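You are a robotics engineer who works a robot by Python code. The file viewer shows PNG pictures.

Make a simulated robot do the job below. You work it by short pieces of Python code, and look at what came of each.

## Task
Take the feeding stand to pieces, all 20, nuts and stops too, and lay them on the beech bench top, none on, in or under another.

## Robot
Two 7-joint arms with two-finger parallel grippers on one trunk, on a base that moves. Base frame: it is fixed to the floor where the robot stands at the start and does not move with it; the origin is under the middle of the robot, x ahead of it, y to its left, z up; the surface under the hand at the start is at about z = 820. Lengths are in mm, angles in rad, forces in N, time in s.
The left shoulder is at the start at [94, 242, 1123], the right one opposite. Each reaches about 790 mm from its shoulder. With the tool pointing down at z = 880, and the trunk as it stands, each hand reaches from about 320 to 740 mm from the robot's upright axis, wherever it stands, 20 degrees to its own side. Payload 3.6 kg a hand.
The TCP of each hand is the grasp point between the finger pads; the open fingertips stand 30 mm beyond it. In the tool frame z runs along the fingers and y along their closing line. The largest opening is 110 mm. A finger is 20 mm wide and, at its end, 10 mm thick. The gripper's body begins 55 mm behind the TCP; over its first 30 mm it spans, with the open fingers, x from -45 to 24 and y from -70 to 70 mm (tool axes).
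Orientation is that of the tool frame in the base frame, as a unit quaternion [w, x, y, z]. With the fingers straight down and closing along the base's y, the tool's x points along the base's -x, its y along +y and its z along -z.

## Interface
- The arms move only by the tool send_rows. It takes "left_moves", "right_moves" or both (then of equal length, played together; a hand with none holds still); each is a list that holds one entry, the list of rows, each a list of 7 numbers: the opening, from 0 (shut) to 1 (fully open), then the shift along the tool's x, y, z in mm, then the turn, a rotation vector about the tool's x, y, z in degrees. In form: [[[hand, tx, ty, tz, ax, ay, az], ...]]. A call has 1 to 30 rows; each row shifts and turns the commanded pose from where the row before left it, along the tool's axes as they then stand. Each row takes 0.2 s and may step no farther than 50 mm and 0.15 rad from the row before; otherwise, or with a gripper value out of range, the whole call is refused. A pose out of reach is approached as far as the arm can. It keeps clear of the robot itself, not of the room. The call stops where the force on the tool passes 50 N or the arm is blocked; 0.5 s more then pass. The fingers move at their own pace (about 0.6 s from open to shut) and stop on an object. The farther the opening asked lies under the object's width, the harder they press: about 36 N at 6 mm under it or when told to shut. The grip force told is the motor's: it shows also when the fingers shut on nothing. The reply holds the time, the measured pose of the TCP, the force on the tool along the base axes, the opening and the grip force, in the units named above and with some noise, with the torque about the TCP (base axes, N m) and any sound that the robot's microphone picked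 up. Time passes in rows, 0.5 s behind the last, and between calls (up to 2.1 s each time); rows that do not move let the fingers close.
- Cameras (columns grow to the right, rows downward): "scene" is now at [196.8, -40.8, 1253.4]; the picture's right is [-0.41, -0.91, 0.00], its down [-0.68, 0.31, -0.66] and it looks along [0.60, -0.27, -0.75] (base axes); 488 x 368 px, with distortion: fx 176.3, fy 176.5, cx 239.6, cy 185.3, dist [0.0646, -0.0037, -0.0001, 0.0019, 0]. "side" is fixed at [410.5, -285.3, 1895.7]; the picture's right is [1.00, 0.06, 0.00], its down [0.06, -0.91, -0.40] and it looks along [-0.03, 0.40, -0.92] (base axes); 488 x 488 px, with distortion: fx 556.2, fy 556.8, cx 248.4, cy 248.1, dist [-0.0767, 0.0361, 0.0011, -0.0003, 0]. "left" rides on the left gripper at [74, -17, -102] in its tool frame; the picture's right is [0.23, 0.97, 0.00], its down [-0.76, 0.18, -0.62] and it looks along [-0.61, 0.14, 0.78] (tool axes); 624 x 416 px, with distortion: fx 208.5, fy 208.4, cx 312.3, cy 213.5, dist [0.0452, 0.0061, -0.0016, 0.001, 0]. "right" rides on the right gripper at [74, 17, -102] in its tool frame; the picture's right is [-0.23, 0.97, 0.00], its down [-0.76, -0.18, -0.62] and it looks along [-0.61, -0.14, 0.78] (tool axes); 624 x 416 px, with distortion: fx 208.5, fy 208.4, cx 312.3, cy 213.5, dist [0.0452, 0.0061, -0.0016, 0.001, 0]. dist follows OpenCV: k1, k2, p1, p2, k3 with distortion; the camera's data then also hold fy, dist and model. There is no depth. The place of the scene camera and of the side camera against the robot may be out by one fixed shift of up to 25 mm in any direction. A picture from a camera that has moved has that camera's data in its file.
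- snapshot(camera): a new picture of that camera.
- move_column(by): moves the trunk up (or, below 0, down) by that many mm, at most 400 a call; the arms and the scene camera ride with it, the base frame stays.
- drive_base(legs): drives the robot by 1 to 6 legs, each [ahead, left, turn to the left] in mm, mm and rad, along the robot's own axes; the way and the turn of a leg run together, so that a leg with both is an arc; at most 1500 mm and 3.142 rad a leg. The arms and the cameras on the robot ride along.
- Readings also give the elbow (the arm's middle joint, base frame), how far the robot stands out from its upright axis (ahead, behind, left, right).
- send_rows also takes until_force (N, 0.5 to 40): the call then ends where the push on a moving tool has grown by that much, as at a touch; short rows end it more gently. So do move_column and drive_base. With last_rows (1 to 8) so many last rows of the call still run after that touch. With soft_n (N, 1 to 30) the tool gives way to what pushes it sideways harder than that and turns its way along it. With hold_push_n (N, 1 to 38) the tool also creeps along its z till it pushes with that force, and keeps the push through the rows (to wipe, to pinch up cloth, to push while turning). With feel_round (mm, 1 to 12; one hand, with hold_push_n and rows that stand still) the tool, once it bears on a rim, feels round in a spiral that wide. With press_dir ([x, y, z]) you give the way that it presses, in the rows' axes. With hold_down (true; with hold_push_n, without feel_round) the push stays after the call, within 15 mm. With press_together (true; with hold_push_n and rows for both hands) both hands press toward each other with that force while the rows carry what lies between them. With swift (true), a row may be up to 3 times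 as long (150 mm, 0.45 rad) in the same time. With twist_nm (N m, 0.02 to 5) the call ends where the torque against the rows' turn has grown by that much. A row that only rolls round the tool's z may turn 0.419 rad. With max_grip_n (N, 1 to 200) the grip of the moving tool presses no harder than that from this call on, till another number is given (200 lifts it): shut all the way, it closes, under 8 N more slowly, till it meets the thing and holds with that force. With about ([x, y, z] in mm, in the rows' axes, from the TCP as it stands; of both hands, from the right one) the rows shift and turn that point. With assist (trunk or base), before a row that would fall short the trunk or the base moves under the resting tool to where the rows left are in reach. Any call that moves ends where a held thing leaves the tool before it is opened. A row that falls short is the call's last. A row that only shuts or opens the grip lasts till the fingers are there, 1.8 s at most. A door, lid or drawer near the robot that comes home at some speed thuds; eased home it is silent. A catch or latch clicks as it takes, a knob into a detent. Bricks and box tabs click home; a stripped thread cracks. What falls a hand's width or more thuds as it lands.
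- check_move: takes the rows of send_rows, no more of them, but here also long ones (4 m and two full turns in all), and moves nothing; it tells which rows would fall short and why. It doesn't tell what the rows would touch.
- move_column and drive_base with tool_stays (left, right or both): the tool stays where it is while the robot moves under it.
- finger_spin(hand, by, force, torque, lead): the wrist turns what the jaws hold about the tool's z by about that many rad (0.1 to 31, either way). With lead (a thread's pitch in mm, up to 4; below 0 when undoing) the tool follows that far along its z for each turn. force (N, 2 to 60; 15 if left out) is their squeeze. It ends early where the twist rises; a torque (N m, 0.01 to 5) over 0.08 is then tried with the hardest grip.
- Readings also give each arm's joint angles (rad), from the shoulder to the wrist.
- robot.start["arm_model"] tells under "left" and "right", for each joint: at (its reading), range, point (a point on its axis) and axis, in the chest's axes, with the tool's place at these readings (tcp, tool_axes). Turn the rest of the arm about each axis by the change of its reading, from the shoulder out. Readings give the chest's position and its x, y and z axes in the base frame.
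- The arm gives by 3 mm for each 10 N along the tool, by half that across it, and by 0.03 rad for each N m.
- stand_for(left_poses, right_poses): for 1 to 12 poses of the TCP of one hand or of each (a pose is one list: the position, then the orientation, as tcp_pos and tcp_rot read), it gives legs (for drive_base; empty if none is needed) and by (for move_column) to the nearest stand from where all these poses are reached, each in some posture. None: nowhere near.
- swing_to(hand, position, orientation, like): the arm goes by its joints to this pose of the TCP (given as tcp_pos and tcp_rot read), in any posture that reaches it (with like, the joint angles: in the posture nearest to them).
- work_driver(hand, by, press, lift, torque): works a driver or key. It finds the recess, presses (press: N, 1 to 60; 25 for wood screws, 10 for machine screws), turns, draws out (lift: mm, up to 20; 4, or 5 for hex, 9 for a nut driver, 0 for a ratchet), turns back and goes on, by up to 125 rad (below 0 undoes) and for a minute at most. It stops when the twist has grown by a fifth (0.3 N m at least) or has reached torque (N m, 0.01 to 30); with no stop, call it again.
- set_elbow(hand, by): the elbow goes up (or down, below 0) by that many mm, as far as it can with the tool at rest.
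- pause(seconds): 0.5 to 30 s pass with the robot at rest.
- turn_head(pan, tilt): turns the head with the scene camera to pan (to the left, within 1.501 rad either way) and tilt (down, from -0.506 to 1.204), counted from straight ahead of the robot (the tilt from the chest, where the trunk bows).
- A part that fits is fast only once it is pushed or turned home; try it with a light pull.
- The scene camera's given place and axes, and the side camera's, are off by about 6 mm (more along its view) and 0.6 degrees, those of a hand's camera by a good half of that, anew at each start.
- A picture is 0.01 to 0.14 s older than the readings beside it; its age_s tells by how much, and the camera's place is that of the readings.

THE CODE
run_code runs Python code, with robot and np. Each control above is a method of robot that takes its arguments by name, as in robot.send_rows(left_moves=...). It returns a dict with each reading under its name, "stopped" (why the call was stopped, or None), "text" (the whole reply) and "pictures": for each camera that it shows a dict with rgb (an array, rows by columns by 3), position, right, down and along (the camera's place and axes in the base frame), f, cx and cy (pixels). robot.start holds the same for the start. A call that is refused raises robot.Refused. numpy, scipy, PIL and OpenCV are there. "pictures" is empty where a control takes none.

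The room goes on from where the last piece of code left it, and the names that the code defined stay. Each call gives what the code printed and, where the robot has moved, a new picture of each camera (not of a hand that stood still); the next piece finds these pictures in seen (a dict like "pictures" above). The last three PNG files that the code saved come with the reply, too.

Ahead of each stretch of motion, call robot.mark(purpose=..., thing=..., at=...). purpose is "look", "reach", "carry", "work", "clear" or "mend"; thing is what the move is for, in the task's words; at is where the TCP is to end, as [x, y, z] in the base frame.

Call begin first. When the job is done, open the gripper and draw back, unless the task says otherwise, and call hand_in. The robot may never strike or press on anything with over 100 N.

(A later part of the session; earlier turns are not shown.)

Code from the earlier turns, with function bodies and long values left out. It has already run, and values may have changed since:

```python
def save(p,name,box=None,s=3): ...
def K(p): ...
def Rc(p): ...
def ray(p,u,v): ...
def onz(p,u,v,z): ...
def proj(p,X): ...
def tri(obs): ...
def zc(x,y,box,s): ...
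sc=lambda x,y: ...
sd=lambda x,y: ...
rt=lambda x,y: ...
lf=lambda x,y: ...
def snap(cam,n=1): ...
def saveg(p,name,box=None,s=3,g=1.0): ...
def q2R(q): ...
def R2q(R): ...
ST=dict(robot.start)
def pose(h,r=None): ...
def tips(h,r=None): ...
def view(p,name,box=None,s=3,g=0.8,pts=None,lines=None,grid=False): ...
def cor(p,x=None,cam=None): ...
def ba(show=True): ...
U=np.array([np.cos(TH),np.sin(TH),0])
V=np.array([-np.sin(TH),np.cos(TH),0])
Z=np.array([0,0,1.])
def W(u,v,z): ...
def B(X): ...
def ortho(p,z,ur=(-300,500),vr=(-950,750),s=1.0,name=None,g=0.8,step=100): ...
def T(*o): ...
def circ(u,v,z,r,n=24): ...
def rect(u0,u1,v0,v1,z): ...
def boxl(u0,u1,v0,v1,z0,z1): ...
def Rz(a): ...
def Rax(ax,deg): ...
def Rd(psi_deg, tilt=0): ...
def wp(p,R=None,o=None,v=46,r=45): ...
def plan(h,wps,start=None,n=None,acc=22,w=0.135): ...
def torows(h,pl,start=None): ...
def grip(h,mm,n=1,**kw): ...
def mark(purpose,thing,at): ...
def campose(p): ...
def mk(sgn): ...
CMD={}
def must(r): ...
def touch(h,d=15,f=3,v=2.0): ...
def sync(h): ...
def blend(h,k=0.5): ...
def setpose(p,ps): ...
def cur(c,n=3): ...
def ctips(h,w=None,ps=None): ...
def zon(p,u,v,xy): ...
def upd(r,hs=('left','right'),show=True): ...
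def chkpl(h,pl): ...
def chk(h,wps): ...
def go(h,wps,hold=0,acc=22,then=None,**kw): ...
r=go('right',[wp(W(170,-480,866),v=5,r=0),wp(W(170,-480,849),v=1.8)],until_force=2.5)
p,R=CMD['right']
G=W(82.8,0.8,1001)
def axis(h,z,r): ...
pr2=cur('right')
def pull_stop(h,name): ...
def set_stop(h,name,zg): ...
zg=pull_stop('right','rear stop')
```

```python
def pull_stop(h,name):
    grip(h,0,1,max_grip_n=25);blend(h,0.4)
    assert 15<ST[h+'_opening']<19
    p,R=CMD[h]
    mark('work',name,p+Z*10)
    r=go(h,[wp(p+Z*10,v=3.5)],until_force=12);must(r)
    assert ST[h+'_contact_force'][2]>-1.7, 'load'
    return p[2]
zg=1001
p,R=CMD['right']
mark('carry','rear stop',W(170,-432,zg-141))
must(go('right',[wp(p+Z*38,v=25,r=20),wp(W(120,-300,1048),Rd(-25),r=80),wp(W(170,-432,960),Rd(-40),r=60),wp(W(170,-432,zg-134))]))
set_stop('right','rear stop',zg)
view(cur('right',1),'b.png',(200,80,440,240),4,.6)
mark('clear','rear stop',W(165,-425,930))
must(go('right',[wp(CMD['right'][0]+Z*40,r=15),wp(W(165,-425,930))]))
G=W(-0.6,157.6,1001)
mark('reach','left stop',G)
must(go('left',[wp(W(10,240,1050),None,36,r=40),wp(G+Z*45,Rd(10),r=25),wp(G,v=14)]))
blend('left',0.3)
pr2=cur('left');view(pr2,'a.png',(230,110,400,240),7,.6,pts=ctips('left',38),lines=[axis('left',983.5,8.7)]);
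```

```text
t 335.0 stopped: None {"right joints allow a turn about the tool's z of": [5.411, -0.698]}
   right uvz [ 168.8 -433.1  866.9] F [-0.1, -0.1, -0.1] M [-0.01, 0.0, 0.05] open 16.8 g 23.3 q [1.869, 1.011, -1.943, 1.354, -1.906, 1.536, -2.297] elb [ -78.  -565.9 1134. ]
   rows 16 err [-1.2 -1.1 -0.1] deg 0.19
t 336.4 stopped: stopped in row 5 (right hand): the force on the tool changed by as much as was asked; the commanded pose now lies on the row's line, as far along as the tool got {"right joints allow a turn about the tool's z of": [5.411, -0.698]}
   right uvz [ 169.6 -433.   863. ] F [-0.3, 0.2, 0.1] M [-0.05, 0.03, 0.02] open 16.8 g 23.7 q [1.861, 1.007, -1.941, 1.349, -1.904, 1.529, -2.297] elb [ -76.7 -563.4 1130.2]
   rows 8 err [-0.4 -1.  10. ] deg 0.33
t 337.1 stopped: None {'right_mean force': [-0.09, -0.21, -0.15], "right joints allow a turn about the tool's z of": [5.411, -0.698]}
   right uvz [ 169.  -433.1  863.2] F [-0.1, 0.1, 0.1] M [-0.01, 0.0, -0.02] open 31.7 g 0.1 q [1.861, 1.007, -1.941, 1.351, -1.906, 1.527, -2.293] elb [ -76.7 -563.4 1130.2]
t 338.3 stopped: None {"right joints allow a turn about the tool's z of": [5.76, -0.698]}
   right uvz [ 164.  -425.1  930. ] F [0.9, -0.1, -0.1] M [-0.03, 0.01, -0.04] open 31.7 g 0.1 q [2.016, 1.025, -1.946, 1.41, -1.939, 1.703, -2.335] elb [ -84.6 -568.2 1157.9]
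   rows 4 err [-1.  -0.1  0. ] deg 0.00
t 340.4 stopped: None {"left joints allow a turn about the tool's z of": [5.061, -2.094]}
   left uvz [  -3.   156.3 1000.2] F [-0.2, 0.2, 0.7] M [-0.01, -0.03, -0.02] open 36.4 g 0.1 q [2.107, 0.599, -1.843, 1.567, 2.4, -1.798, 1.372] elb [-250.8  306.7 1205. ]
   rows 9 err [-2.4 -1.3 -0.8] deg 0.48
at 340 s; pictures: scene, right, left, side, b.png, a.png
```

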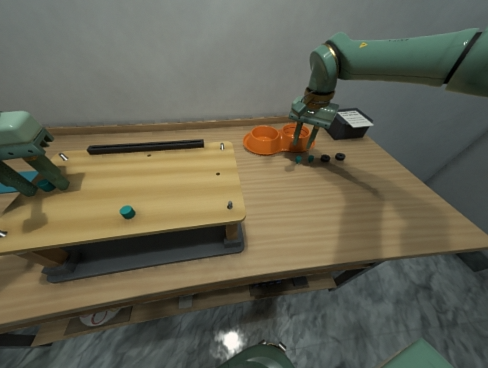

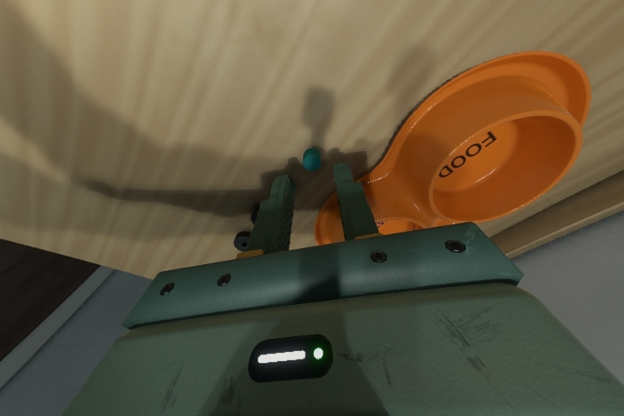

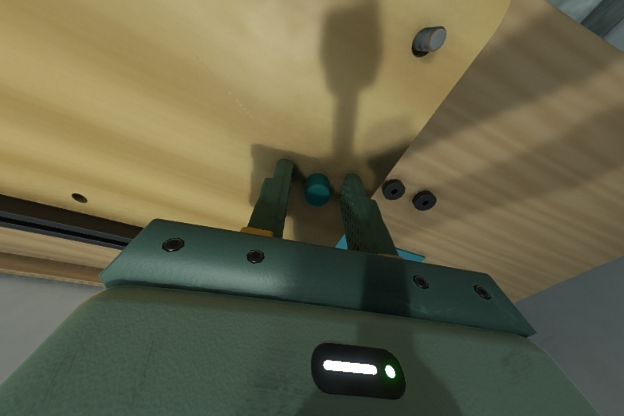

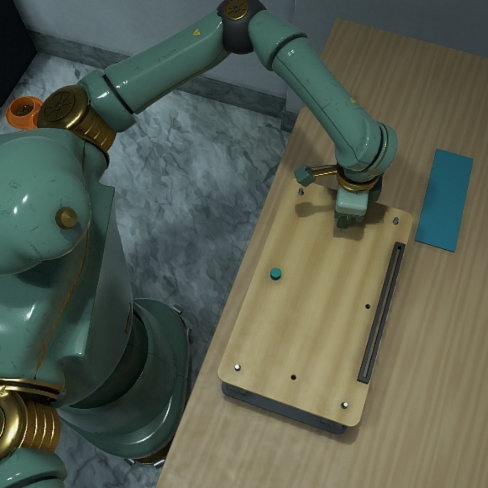

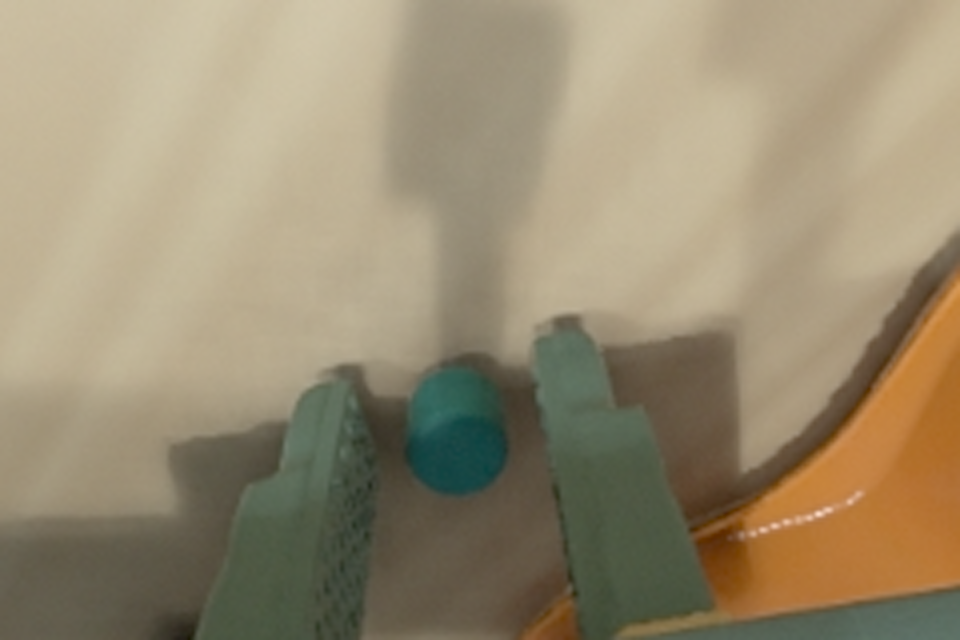

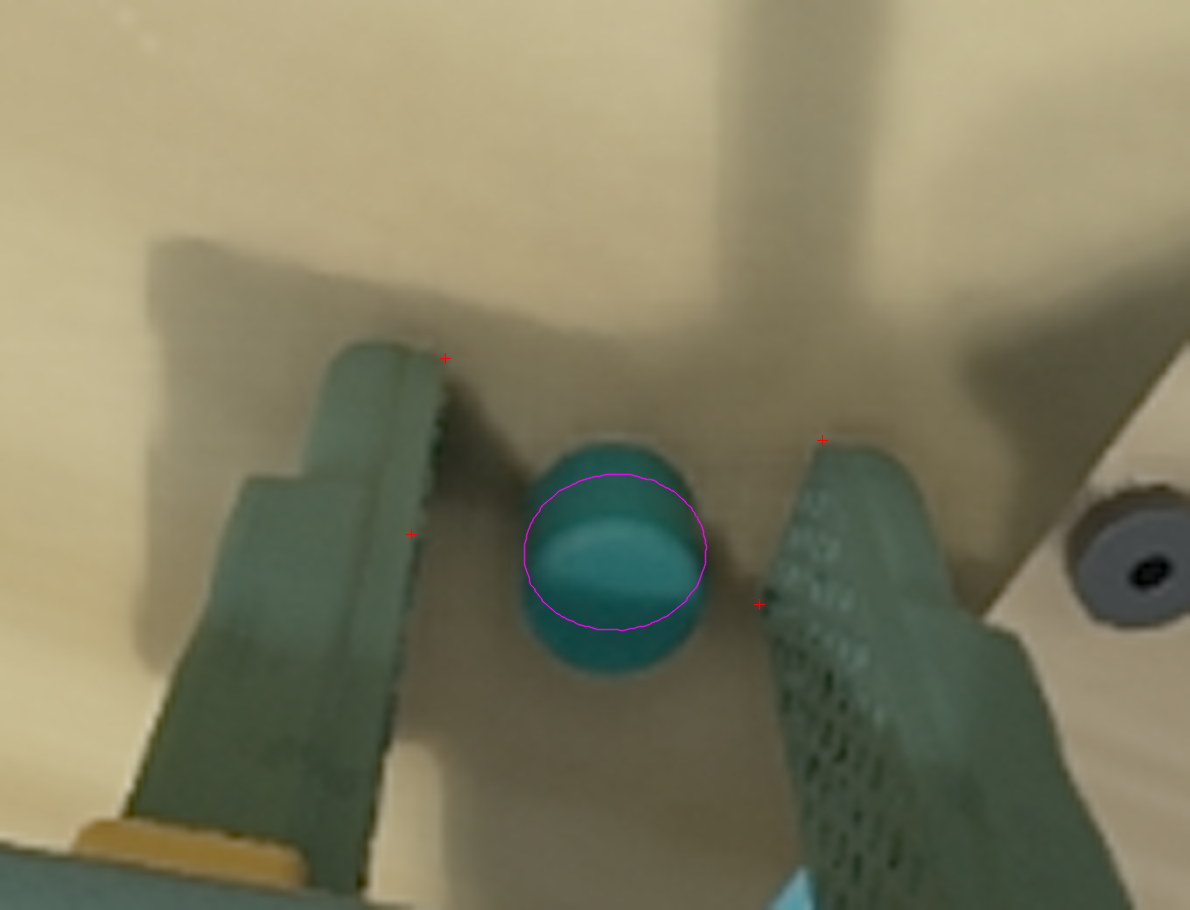

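```python
zg=pull_stop('left','left stop')
p,R=CMD['left']
mark('carry','left stop',W(10,412,zg-140))
must(go('left',[wp(p+Z*36,v=25,r=20),wp(W(10,400,1030),Rd(20),r=90),wp(W(10,412,zg-134))]))
set_stop('left','left stop',zg+1)
view(cur('left',1),'b.png',(200,80,440,240),4,.6)
p,R=CMD['left']
G=W(-82.8,1.3,1001)
mark('reach','front stop',G)
must(go('left',[wp(p+Z*95,r=55),wp(W(-20,280,1055),Rd(5),36,r=80),wp(G+Z*54,Rd(-10),r=25),wp(G,v=14)]))
blend('left',0.3)
pr2=cur('left');view(pr2,'a.png',(230,110,400,240),7,.6,pts=ctips('left',38),lines=[axis('left',983.5,8.7)]);
```

```text
t 341.3 stopped: None {'left_mean force': [0.1, 0.43, 0.17], "left joints allow a turn about the tool's z of": [5.061, -2.094], 'heard': 'pop'}
   left uvz [  -4.1  155.3 1001. ] F [-0.4, 1.0, 1.1] M [0.03, 0.0, 0.01] open 16.6 g 23.1 q [2.107, 0.597, -1.843, 1.564, 2.403, -1.799, 1.372] elb [-250.8  306.7 1205. ]
t 342.6 stopped: None {"left joints allow a turn about the tool's z of": [5.061, -2.094]}
   left uvz [  -1.9  156.3 1009.6] F [0.2, 0.1, 0.1] M [-0.01, -0.03, 0.02] open 16.5 g 22.4 q [2.124, 0.593, -1.841, 1.553, 2.428, -1.819, 1.374] elb [-253.2  306.2 1212.3]
   rows 4 err [ 0.6 -0.1 -1.3] deg 0.23
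t 345.4 stopped: None {"left joints allow a turn about the tool's z of": [3.665, -2.443]}
   left uvz [  9.5 413.  866.8] F [0.2, 0.1, 0.0] M [0.03, -0.01, 0.03] open 16.5 g 22.5 q [1.745, 0.707, -1.803, 0.813, 2.213, -1.63, 0.653] elb [-264.3  332.7 1107.7]
   rows 12 err [-0.5  1.  -0.1] deg 0.36
t 347.0 stopped: stopped in row 6 (left hand): the force on the tool changed by as much as was asked; the commanded pose now lies on the row's line, as far along as the tool got {"left joints allow a turn about the tool's z of": [3.665, -2.443]}
   left uvz [ 10.4 411.9 859.4] F [-0.3, -0.5, -0.6] M [-0.01, 0.02, -0.02] open 16.5 g 22.6 q [1.731, 0.702, -1.798, 0.805, 2.204, -1.618, 0.646] elb [-263.7  330.3 1104.2]
   rows 8 err [ 0.4 -0.1  6.5] deg 0.36
t 347.6 stopped: None {'left_mean force': [0.24, -0.08, -0.02], "left joints allow a turn about the tool's z of": [3.665, -2.443]}
   left uvz [ 10.8 411.3 859.2] F [0.2, -0.3, 0.1] M [-0.03, -0.01, -0.02] open 31.5 g 0.0 q [1.73, 0.7, -1.798, 0.806, 2.204, -1.616, 0.648] elb [-265.5  329.6 1103.9]
t 351.4 stopped: None {"left joints allow a turn about the tool's z of": [5.236, -2.094]}
   left uvz [ -82.5    1.2 1002.7] F [0.2, 0.2, 0.0] M [-0.02, 0.03, -0.01] open 35.3 g 0.1 q [2.166, 0.398, -1.785, 1.915, 2.402, -1.677, 1.508] elb [-218.9  252.7 1233.4]
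   rows 17 err [ 0.3 -0.1  1.7] deg 0.14
at 351 s; pictures: scene, left, side, b.png, a.png
```

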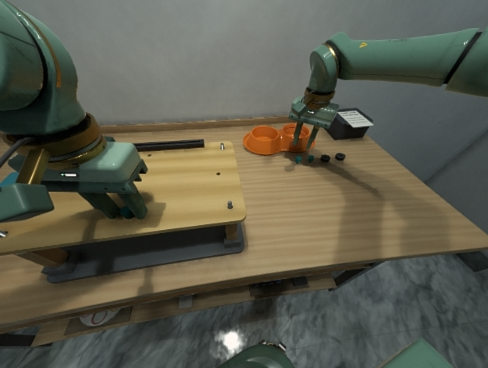

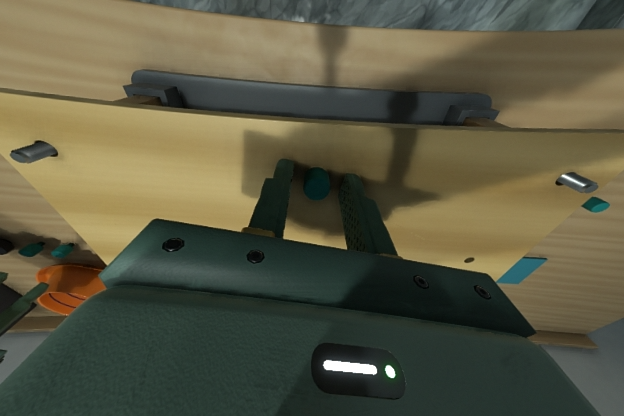

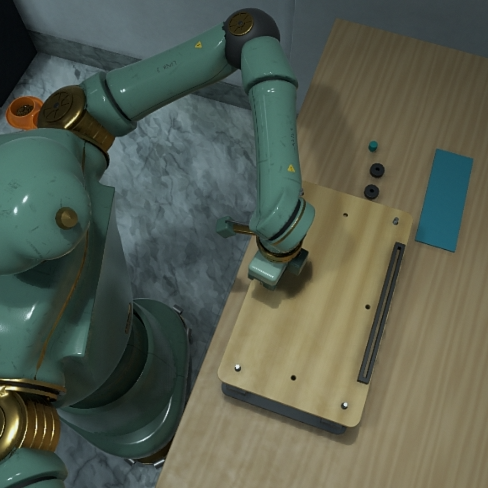

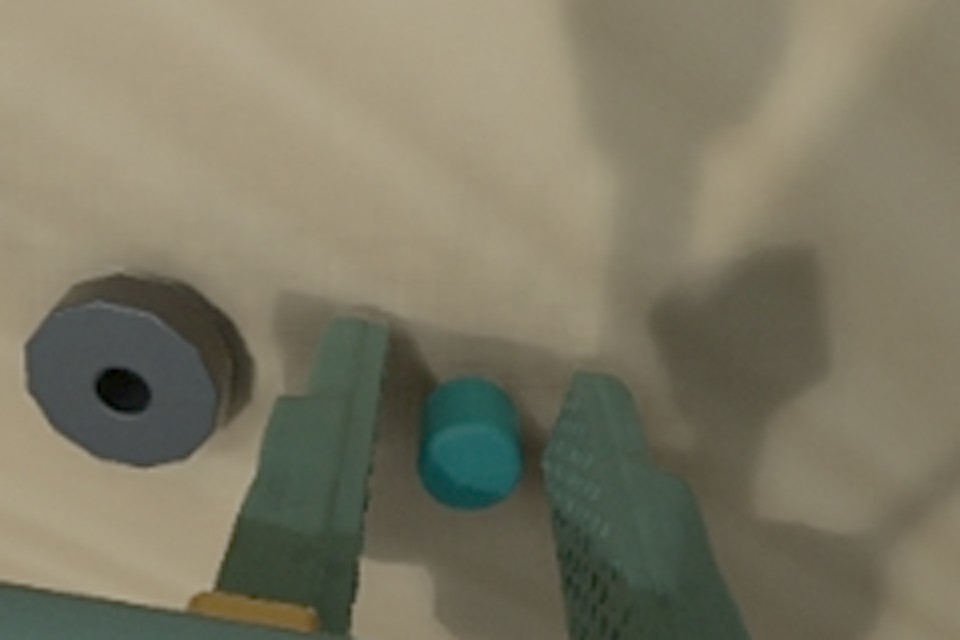

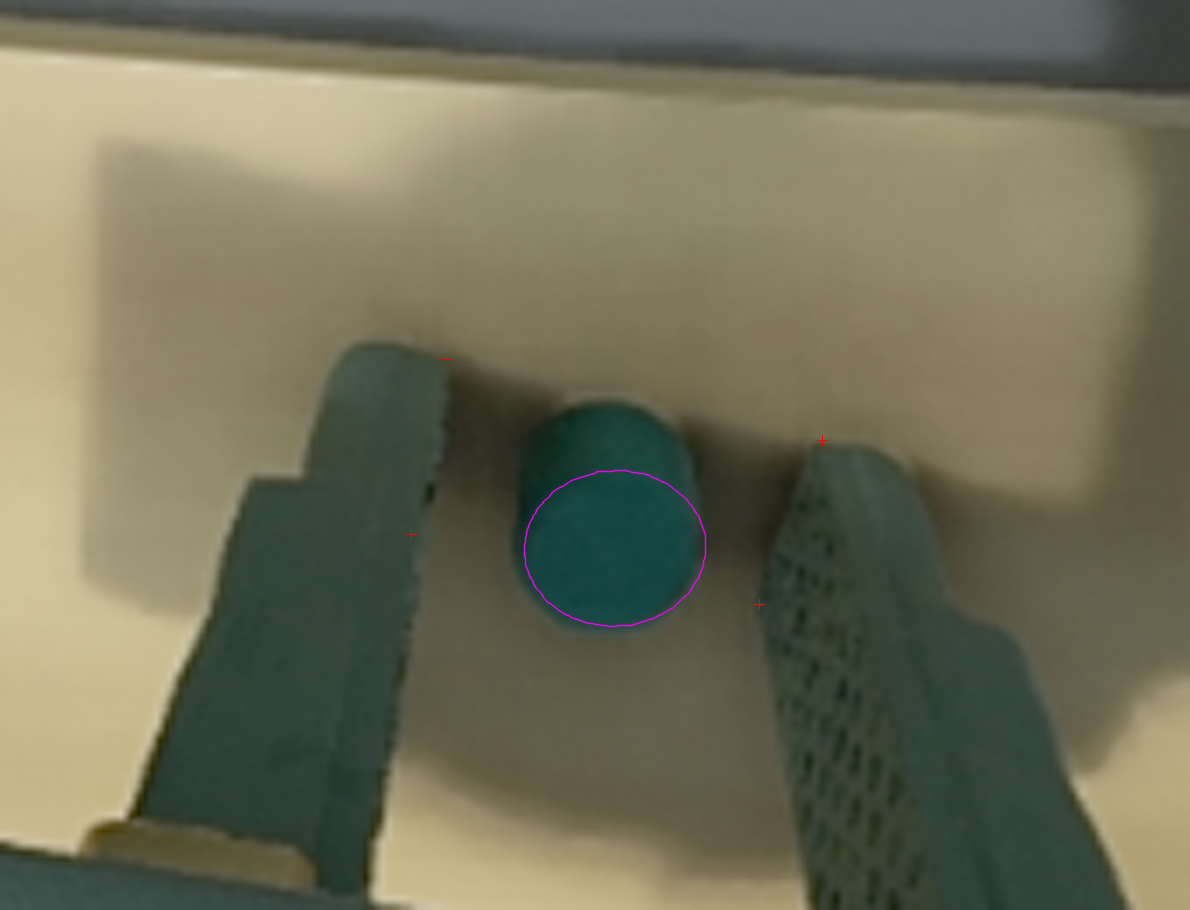

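```python
zg=pull_stop('left','front stop')
p,R=CMD['left']
mark('carry','front stop',W(-14,462,zg-141))
must(go('left',[wp(p+Z*42,v=25,r=20),wp(W(-50,290,1052),Rd(-15),r=70),wp(W(-14,462,970),Rd(-20),r=60),wp(W(-14,462,zg-136))]))
set_stop('left','front stop',zg)
view(cur('left',3),'b.png',(0,0,400,300),4,.5)
ortho(cur('side',5),981.5,(60,140),(-200,200),4,'c.png',step=10);
```

```text
t 352.4 stopped: None {'left_mean force': [0.05, -0.14, 0.3], "left joints allow a turn about the tool's z of": [5.236, -2.094], 'heard': 'pop'}
   left uvz [ -82.     1.4 1002.8] F [-0.4, -0.3, 0.2] M [-0.02, -0.04, -0.02] open 16.7 g 22.7 q [2.166, 0.398, -1.785, 1.911, 2.403, -1.677, 1.504] elb [-219.9  253.7 1232.3]
t 353.5 stopped: None {"left joints allow a turn about the tool's z of": [5.236, -2.094]}
   left uvz [ -82.1    3.7 1013.4] F [-0.6, -0.1, -0.1] M [0.02, 0.02, 0.0] open 16.7 g 22.2 q [2.189, 0.4, -1.778, 1.906, 2.435, -1.693, 1.503] elb [-224.1  256.5 1238.8]
   rows 4 err [0.3 2.4 1.4] deg 0.14
t 357.1 stopped: None {"left joints allow a turn about the tool's z of": [2.793, -3.316]}
   left uvz [-15.4 462.5 865.7] F [-0.3, 0.8, 0.0] M [0.01, 0.0, -0.01] open 16.7 g 22.7 q [1.644, 0.731, -1.559, 0.651, 2.107, -1.74, -0.173] elb [-272.4  336.3 1090.8]
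   rows 16 err [-1.4  0.5 -0.3] deg 0.10
t 358.5 stopped: stopped in row 4 (left hand): the force on the tool changed by as much as was asked; the commanded pose now lies on the row's line, as far along as the tool got {"left joints allow a turn about the tool's z of": [2.793, -3.316]}
   left uvz [-12.9 463.  861.9] F [0.6, 0.7, 0.3] M [-0.02, -0.04, 0.02] open 16.7 g 22.7 q [1.637, 0.721, -1.553, 0.63, 2.105, -1.735, -0.183] elb [-269.3  333.5 1087.5]
   rows 8 err [1.1 1.  9.9] deg 0.15
t 359.0 stopped: None {'left_mean force': [0.29, -0.08, -0.17], "left joints allow a turn about the tool's z of": [2.793, -3.316]}
   left uvz [-13.2 463.3 861.2] F [-0.1, -0.1, -0.4] M [-0.03, 0.02, 0.0] open 31.7 g 0.2 q [1.637, 0.721, -1.553, 0.63, 2.103, -1.733, -0.185] elb [-269.8  333.5 1090. ]
at 359 s; pictures: scene, left, side, b.png, c.png
```

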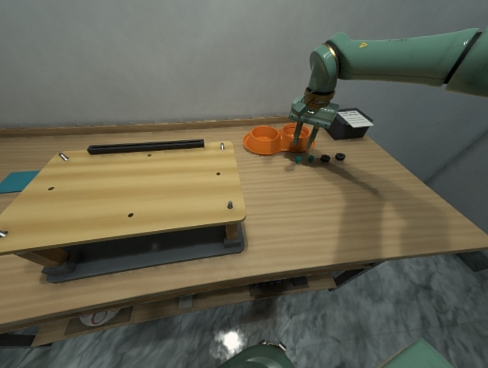

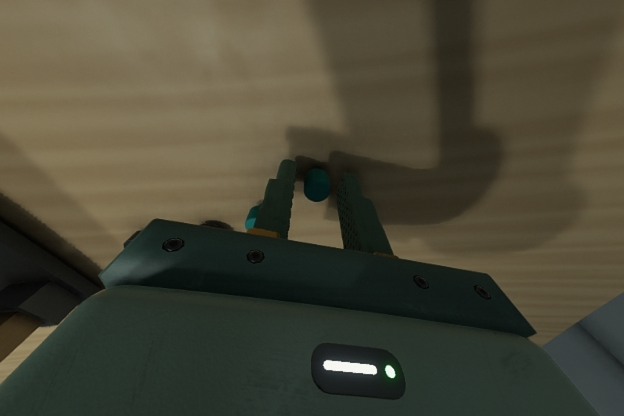

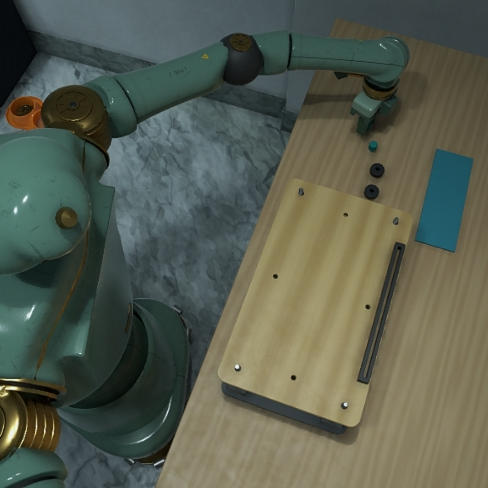

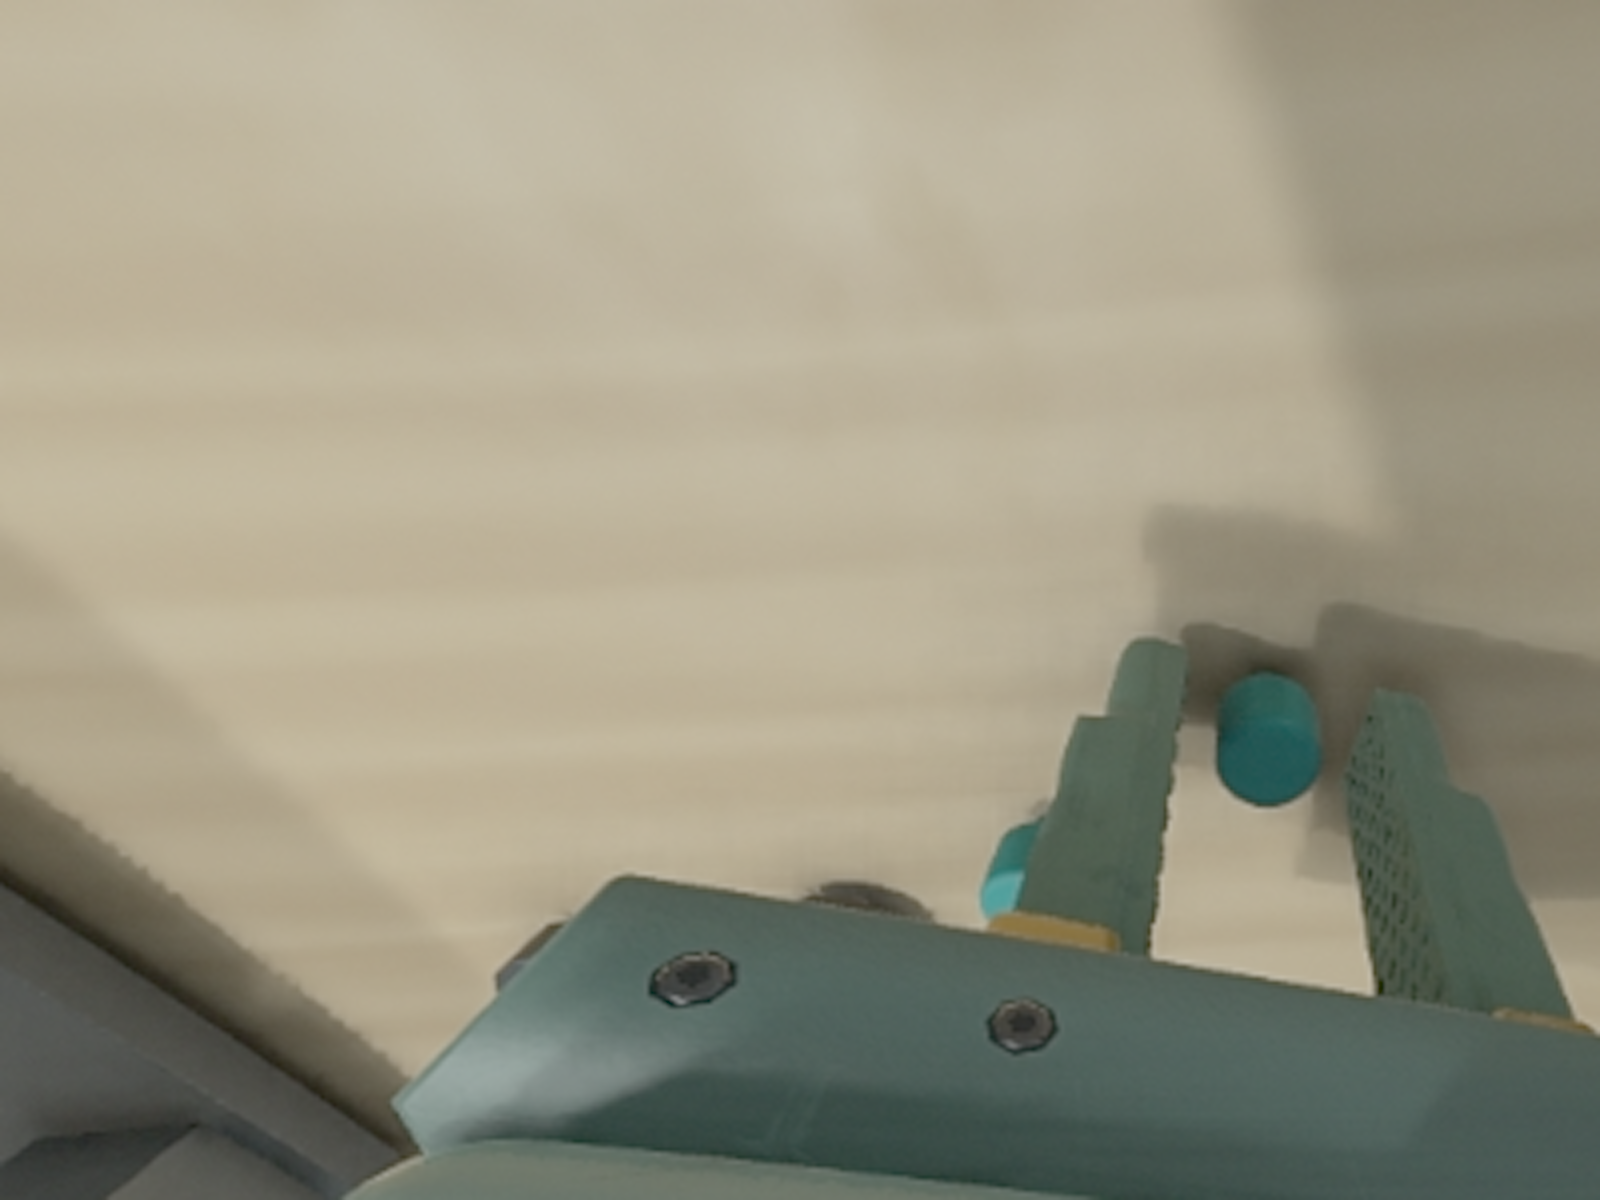

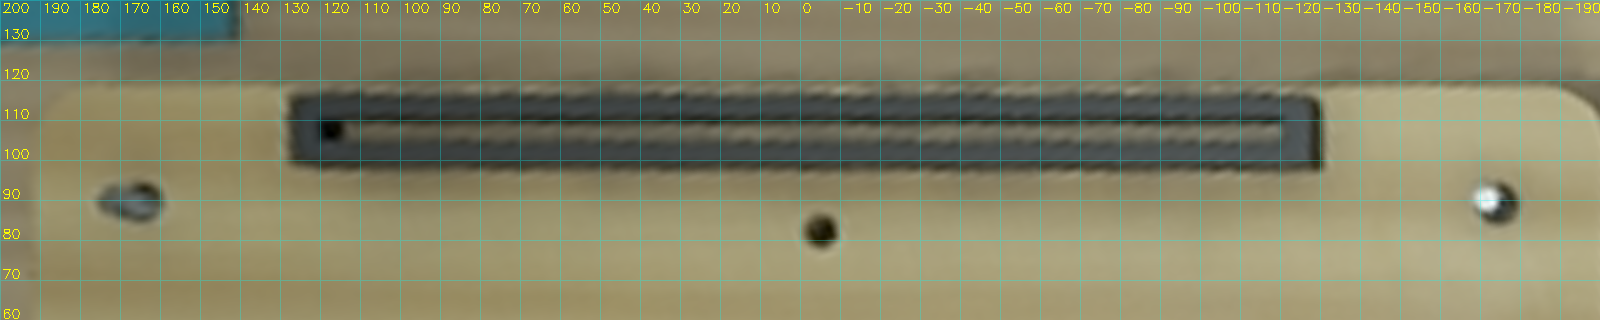

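```python
p,R=CMD['left']
mark('clear','front stop',W(-70,310,935))
must(go('left',[wp(p+Z*45,v=35,r=22),wp(W(-70,310,935),Rd(-90,50),50)]))
G=W(107.5,0.5,1003)
mark('reach','deck',G-Z*5)
must(go('right',[wp(W(135,-270,1052),Rd(-65),40,r=80),wp(G+Z*48,Rd(-90),r=25),wp(G,v=14)]))
blend('right',0.4);blend('left',0.4)
pr2=cur('right');view(pr2,'a.png',(160,20,460,250),5,.6,pts=ctips('right',42),lines=[rect(98,117,-128.5,129.5,981.5)])
pl5=cur('left',4);view(pl5,'b.png',(100,0,624,260),3,.55);
```

```text
t 362.3 stopped: None {"left joints allow a turn about the tool's z of": [2.443, -3.665]}
   left uvz [-72.  310.1 936. ] F [-0.6, 0.2, -0.1] M [-0.01, -0.02, 0.02] open 49.6 g 0.0 q [1.199, 0.895, -0.74, 1.114, 2.857, -2.354, -0.742] elb [-345.6  360.7 1028. ]
   rows 14 err [-2.   0.1  1. ] deg 0.35
t 365.6 stopped: None {"right joints allow a turn about the tool's z of": [4.363, -1.92]}
   right uvz [ 105.8    0.5 1002.1] F [-0.7, -0.5, 1.1] M [-0.02, -0.03, 0.0] open 39.6 g 0.1 q [1.972, -0.08, -1.745, 0.745, -1.922, 1.93, -1.112] elb [ -51.5 -244.3 1180.3]
   rows 15 err [-1.7  0.  -0.9] deg 0.30
at 366 s; pictures: scene, right, left, side, a.png, b.png
```

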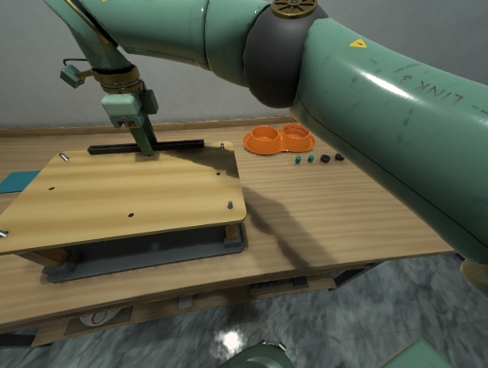

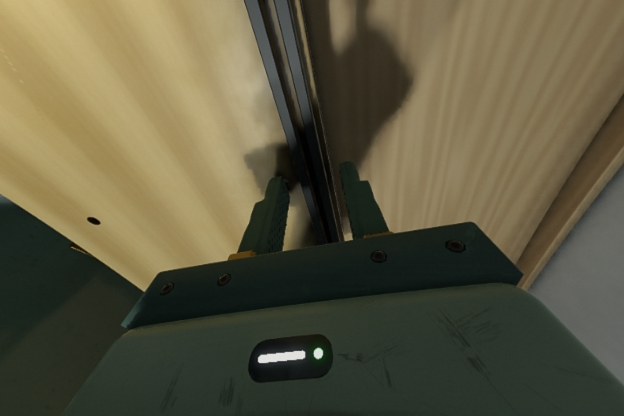

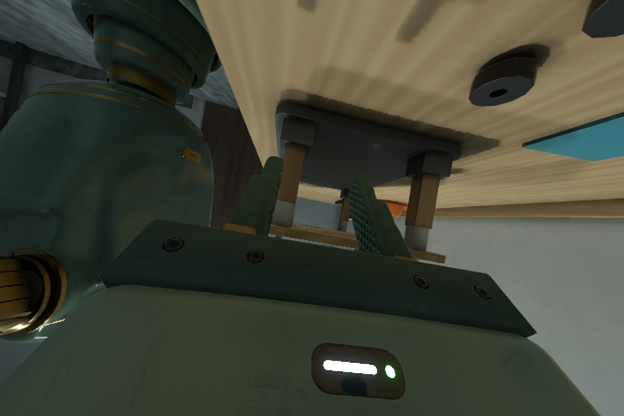

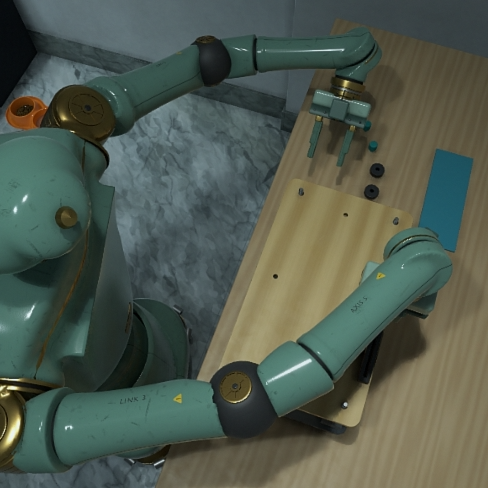

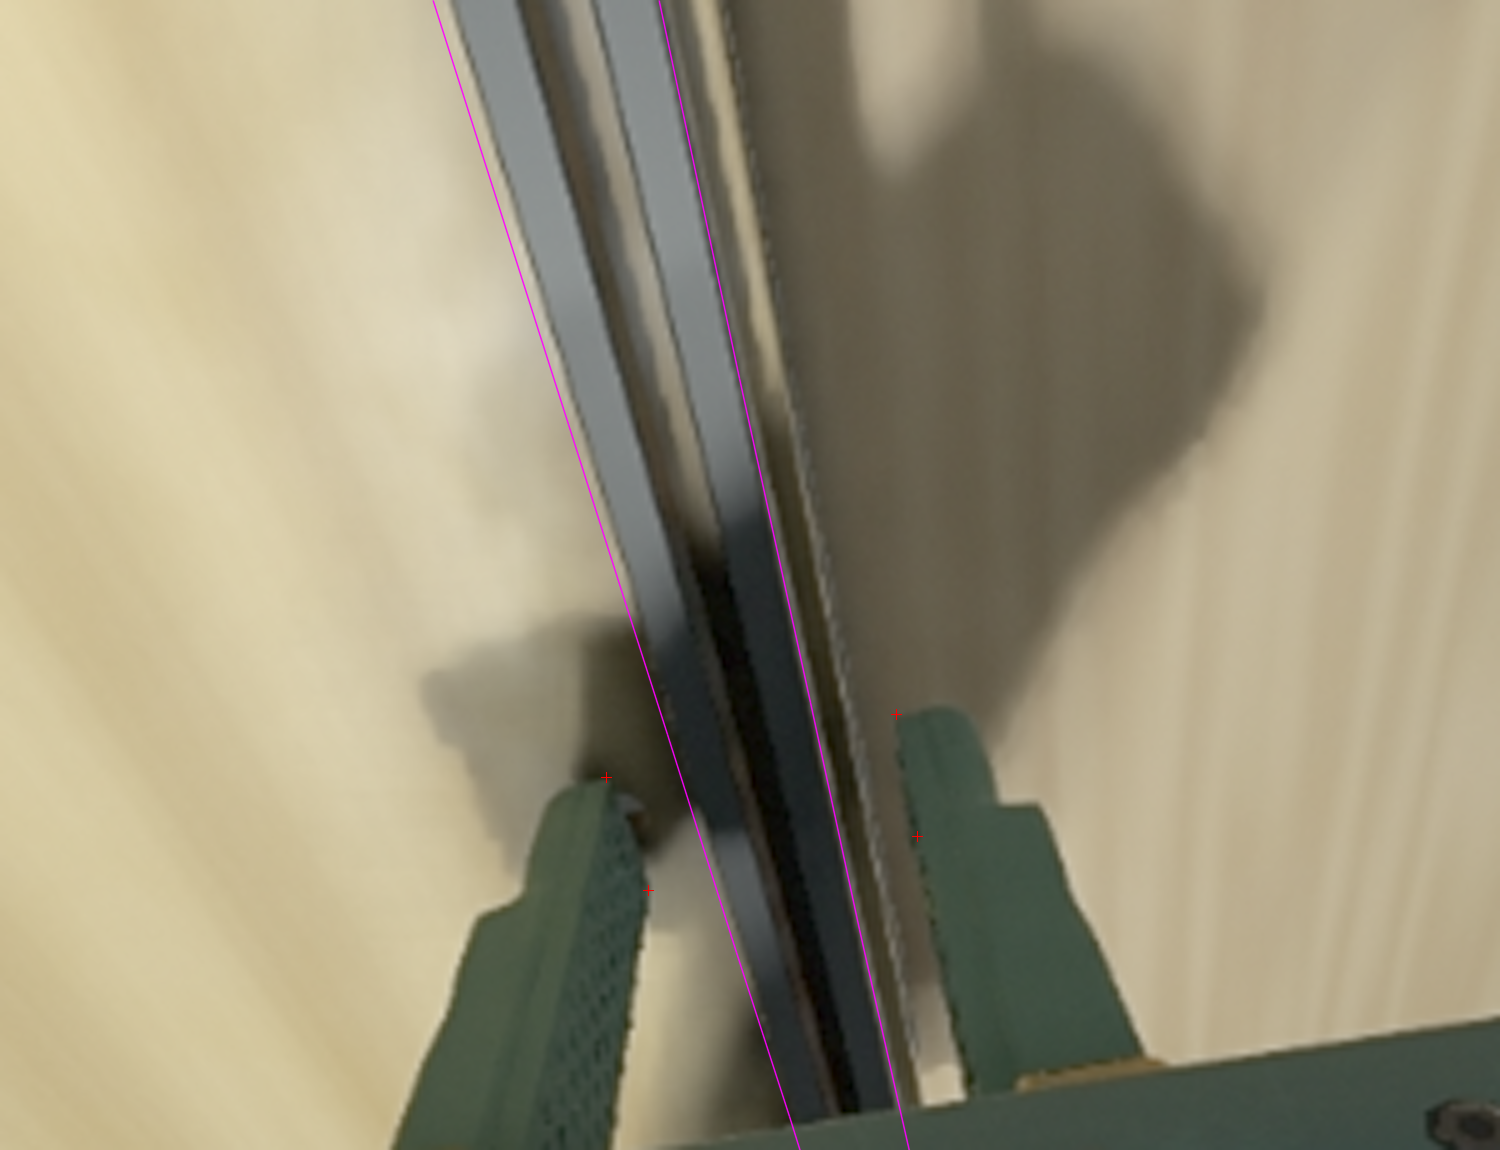

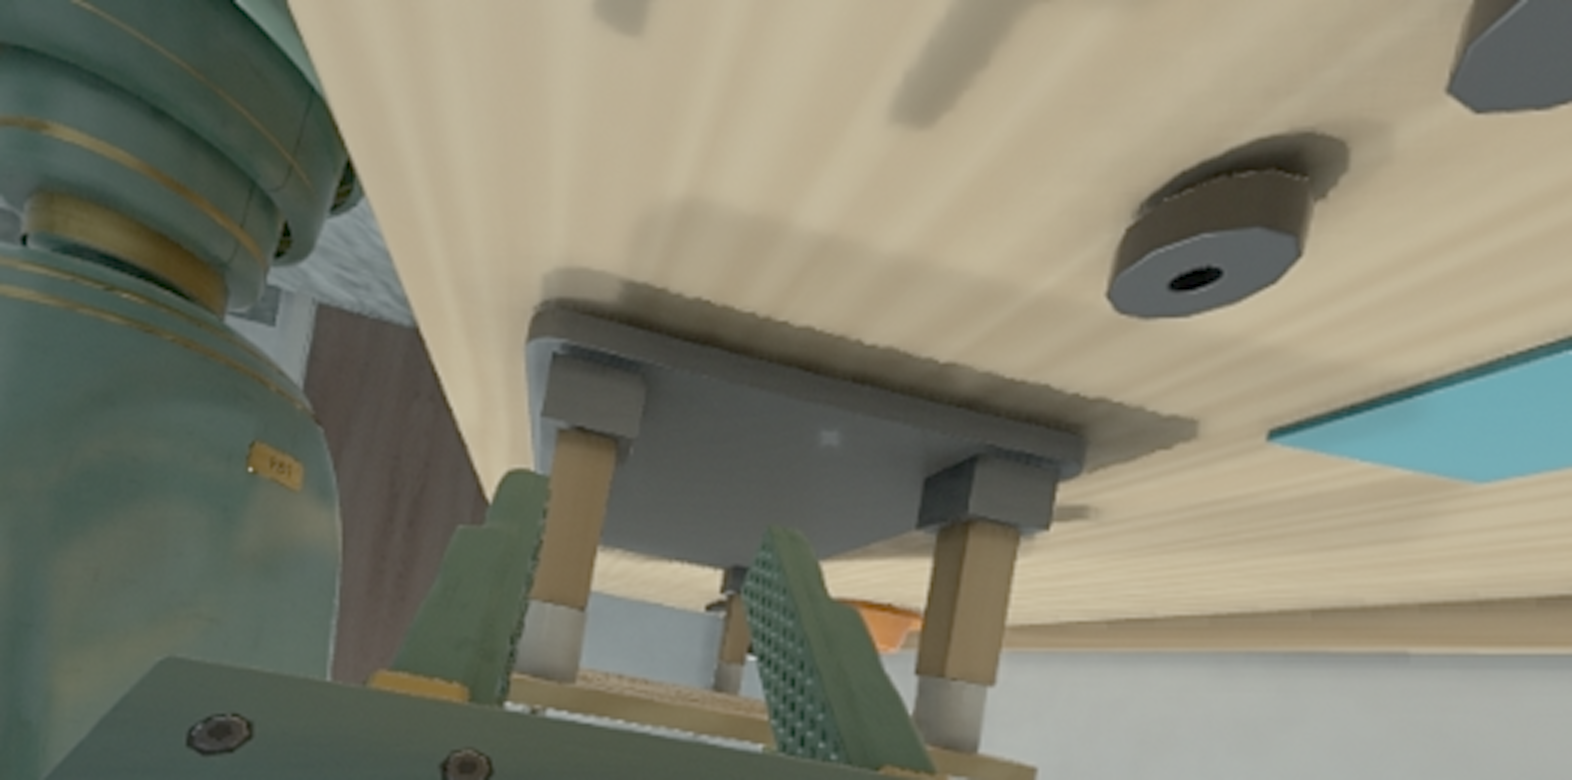

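```python
def onv(p,x,y,v):
    o,d=ray(p,x,y);t=(v-B(o)[1])/(d@V);return B(o+t*d)
for n,(x,y),v in [('deck edge bot',(640,695),201),('deck edge top',(636,725),201),('spacer bot L',(918,680),172),('spacer bot R',(987,688),172),('spacer top R',(978,752),172),('leg top',(946,675),185),('leg top R',(994,683),185),('legF top L',(531,597),185),('legF top R',(586,609),185),('sock top',(966,513),193),('sock top R',(1049,530),193),('sock bot',(974,456),193),('base top',(800,391),200),('base bot',(806,364),200)]:
    print(n,onv(pl5,*zc(x,y,(100,0),3),v))
r=go('right',[wp(W(108,0.5,994),Rd(-90),v=1.8)],until_force=2.5)
```

```text
deck edge bot [-52.7 201.  957.1]
deck edge top [-52.2 201.  968.4]
spacer bot L [ 75.4 172.  930.8]
spacer bot R [108.7 172.  928.7]
spacer top R [109.2 172.  958. ]
leg top [ 79.3 185.  927.3]
leg top R [101.6 185.  926.9]
legF top L [-99.5 185.  927.2]
legF top R [-77.5 185.  927.8]
sock top [ 70.7 193.  859.9]
sock top R [108.6 193.  859.7]
sock bot [ 69.8 193.  835.9]
base top [-11.2 200.  829.8]
base bot [-10.8 200.  819. ]
t 366.9 stopped: stopped in row 4 (right hand): the force on the tool changed by as much as was asked; the commanded pose now lies on the row's line, as far along as the tool got {"right joints allow a turn about the tool's z of": [4.189, -1.92]}
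   right uvz [108.7   0.7 998.5] F [-0.2, -0.3, 0.4] M [-0.01, 0.01, -0.05] open 39.6 g 0.1 q [1.965, -0.086, -1.749, 0.733, -1.922, 1.925, -1.115] elb [ -53.  -240.8 1176.8]
   rows 5 err [0.7 0.2 4.5] deg 0.18
at 367 s; pictures: scene, right, side
```

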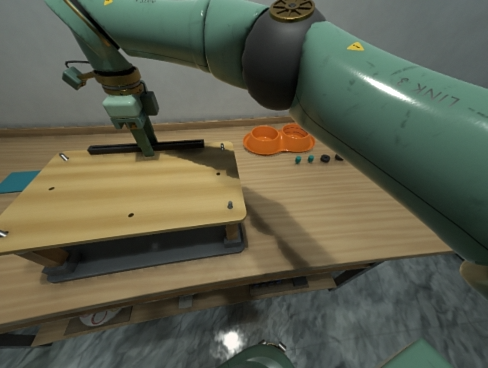

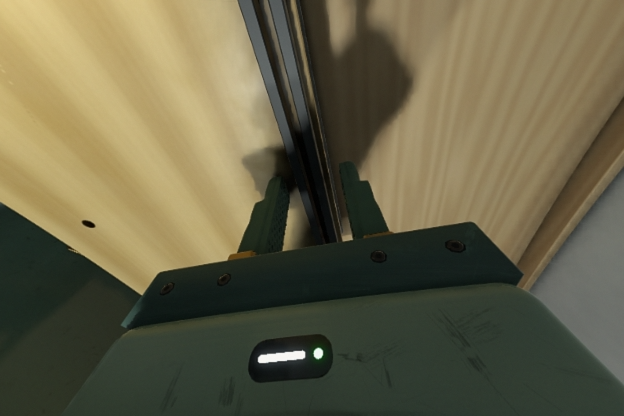

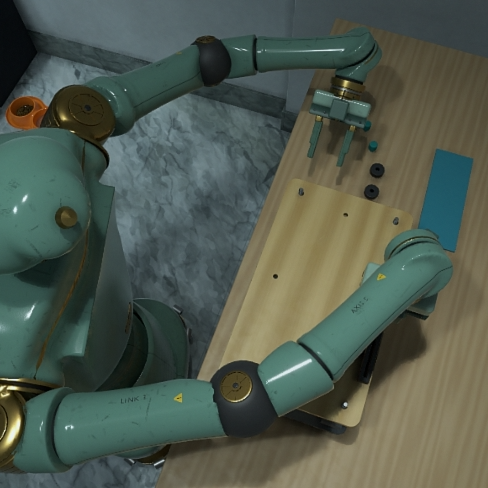

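```python
p,R=CMD['right']
must(go('right',[wp(W(108.2,0.5,p[2]+0.9),Rd(-90),0,v=5)],then=0,max_grip_n=200))
assert 15<ST['right_opening']<19.5
pd0=cur('right',2)
p0,R0=CMD['right'];PIV=p0-Z*30
def deckpose(dz,ang,du=0,dv=0):
    Rr=Rax(V,ang);return PIV+Rr@(p0-PIV)+Z*dz+U*du+V*dv,Rr@R0
mark('work','deck',deckpose(10,2.5)[0])
go('right',[wp(*deckpose(10,2.5),v=3)],hold=3,until_force=18)
pd1=cur('right',2)
view(pd1,'a.png',(0,20,460,300),3,.6)
view(cur('left',3),'b.png',(250,150,470,280),7,.55);
```

```text
t 367.4 stopped: None {"right joints allow a turn about the tool's z of": [4.189, -1.92]}
   right uvz [108.5   0.5 998.6] F [0.4, -0.7, 0.0] M [0.06, -0.01, 0.03] open 17.6 g 36.0 q [1.967, -0.091, -1.754, 0.726, -1.922, 1.934, -1.122] elb [ -53.8 -240.3 1178.1]
   rows 2 err [ 0.3  0.  -0.8] deg 0.23
t 369.8 stopped: None {'right_mean force': [-0.3, -0.02, -6.4], "right joints allow a turn about the tool's z of": [4.363, -1.745]}
   right uvz [ 109.7   -0.1 1008.8] F [-0.5, -1.0, -5.7] M [-0.19, -0.64, 0.02] open 17.7 g 36.4 q [1.979, -0.14, -1.775, 0.604, -1.895, 2.007, -1.234] elb [ -61.1 -224.9 1181.9]
   rows 7 err [ 0.2 -0.6 -0.6] deg 0.55
at 370 s; pictures: scene, right, side, a.png, b.png
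```

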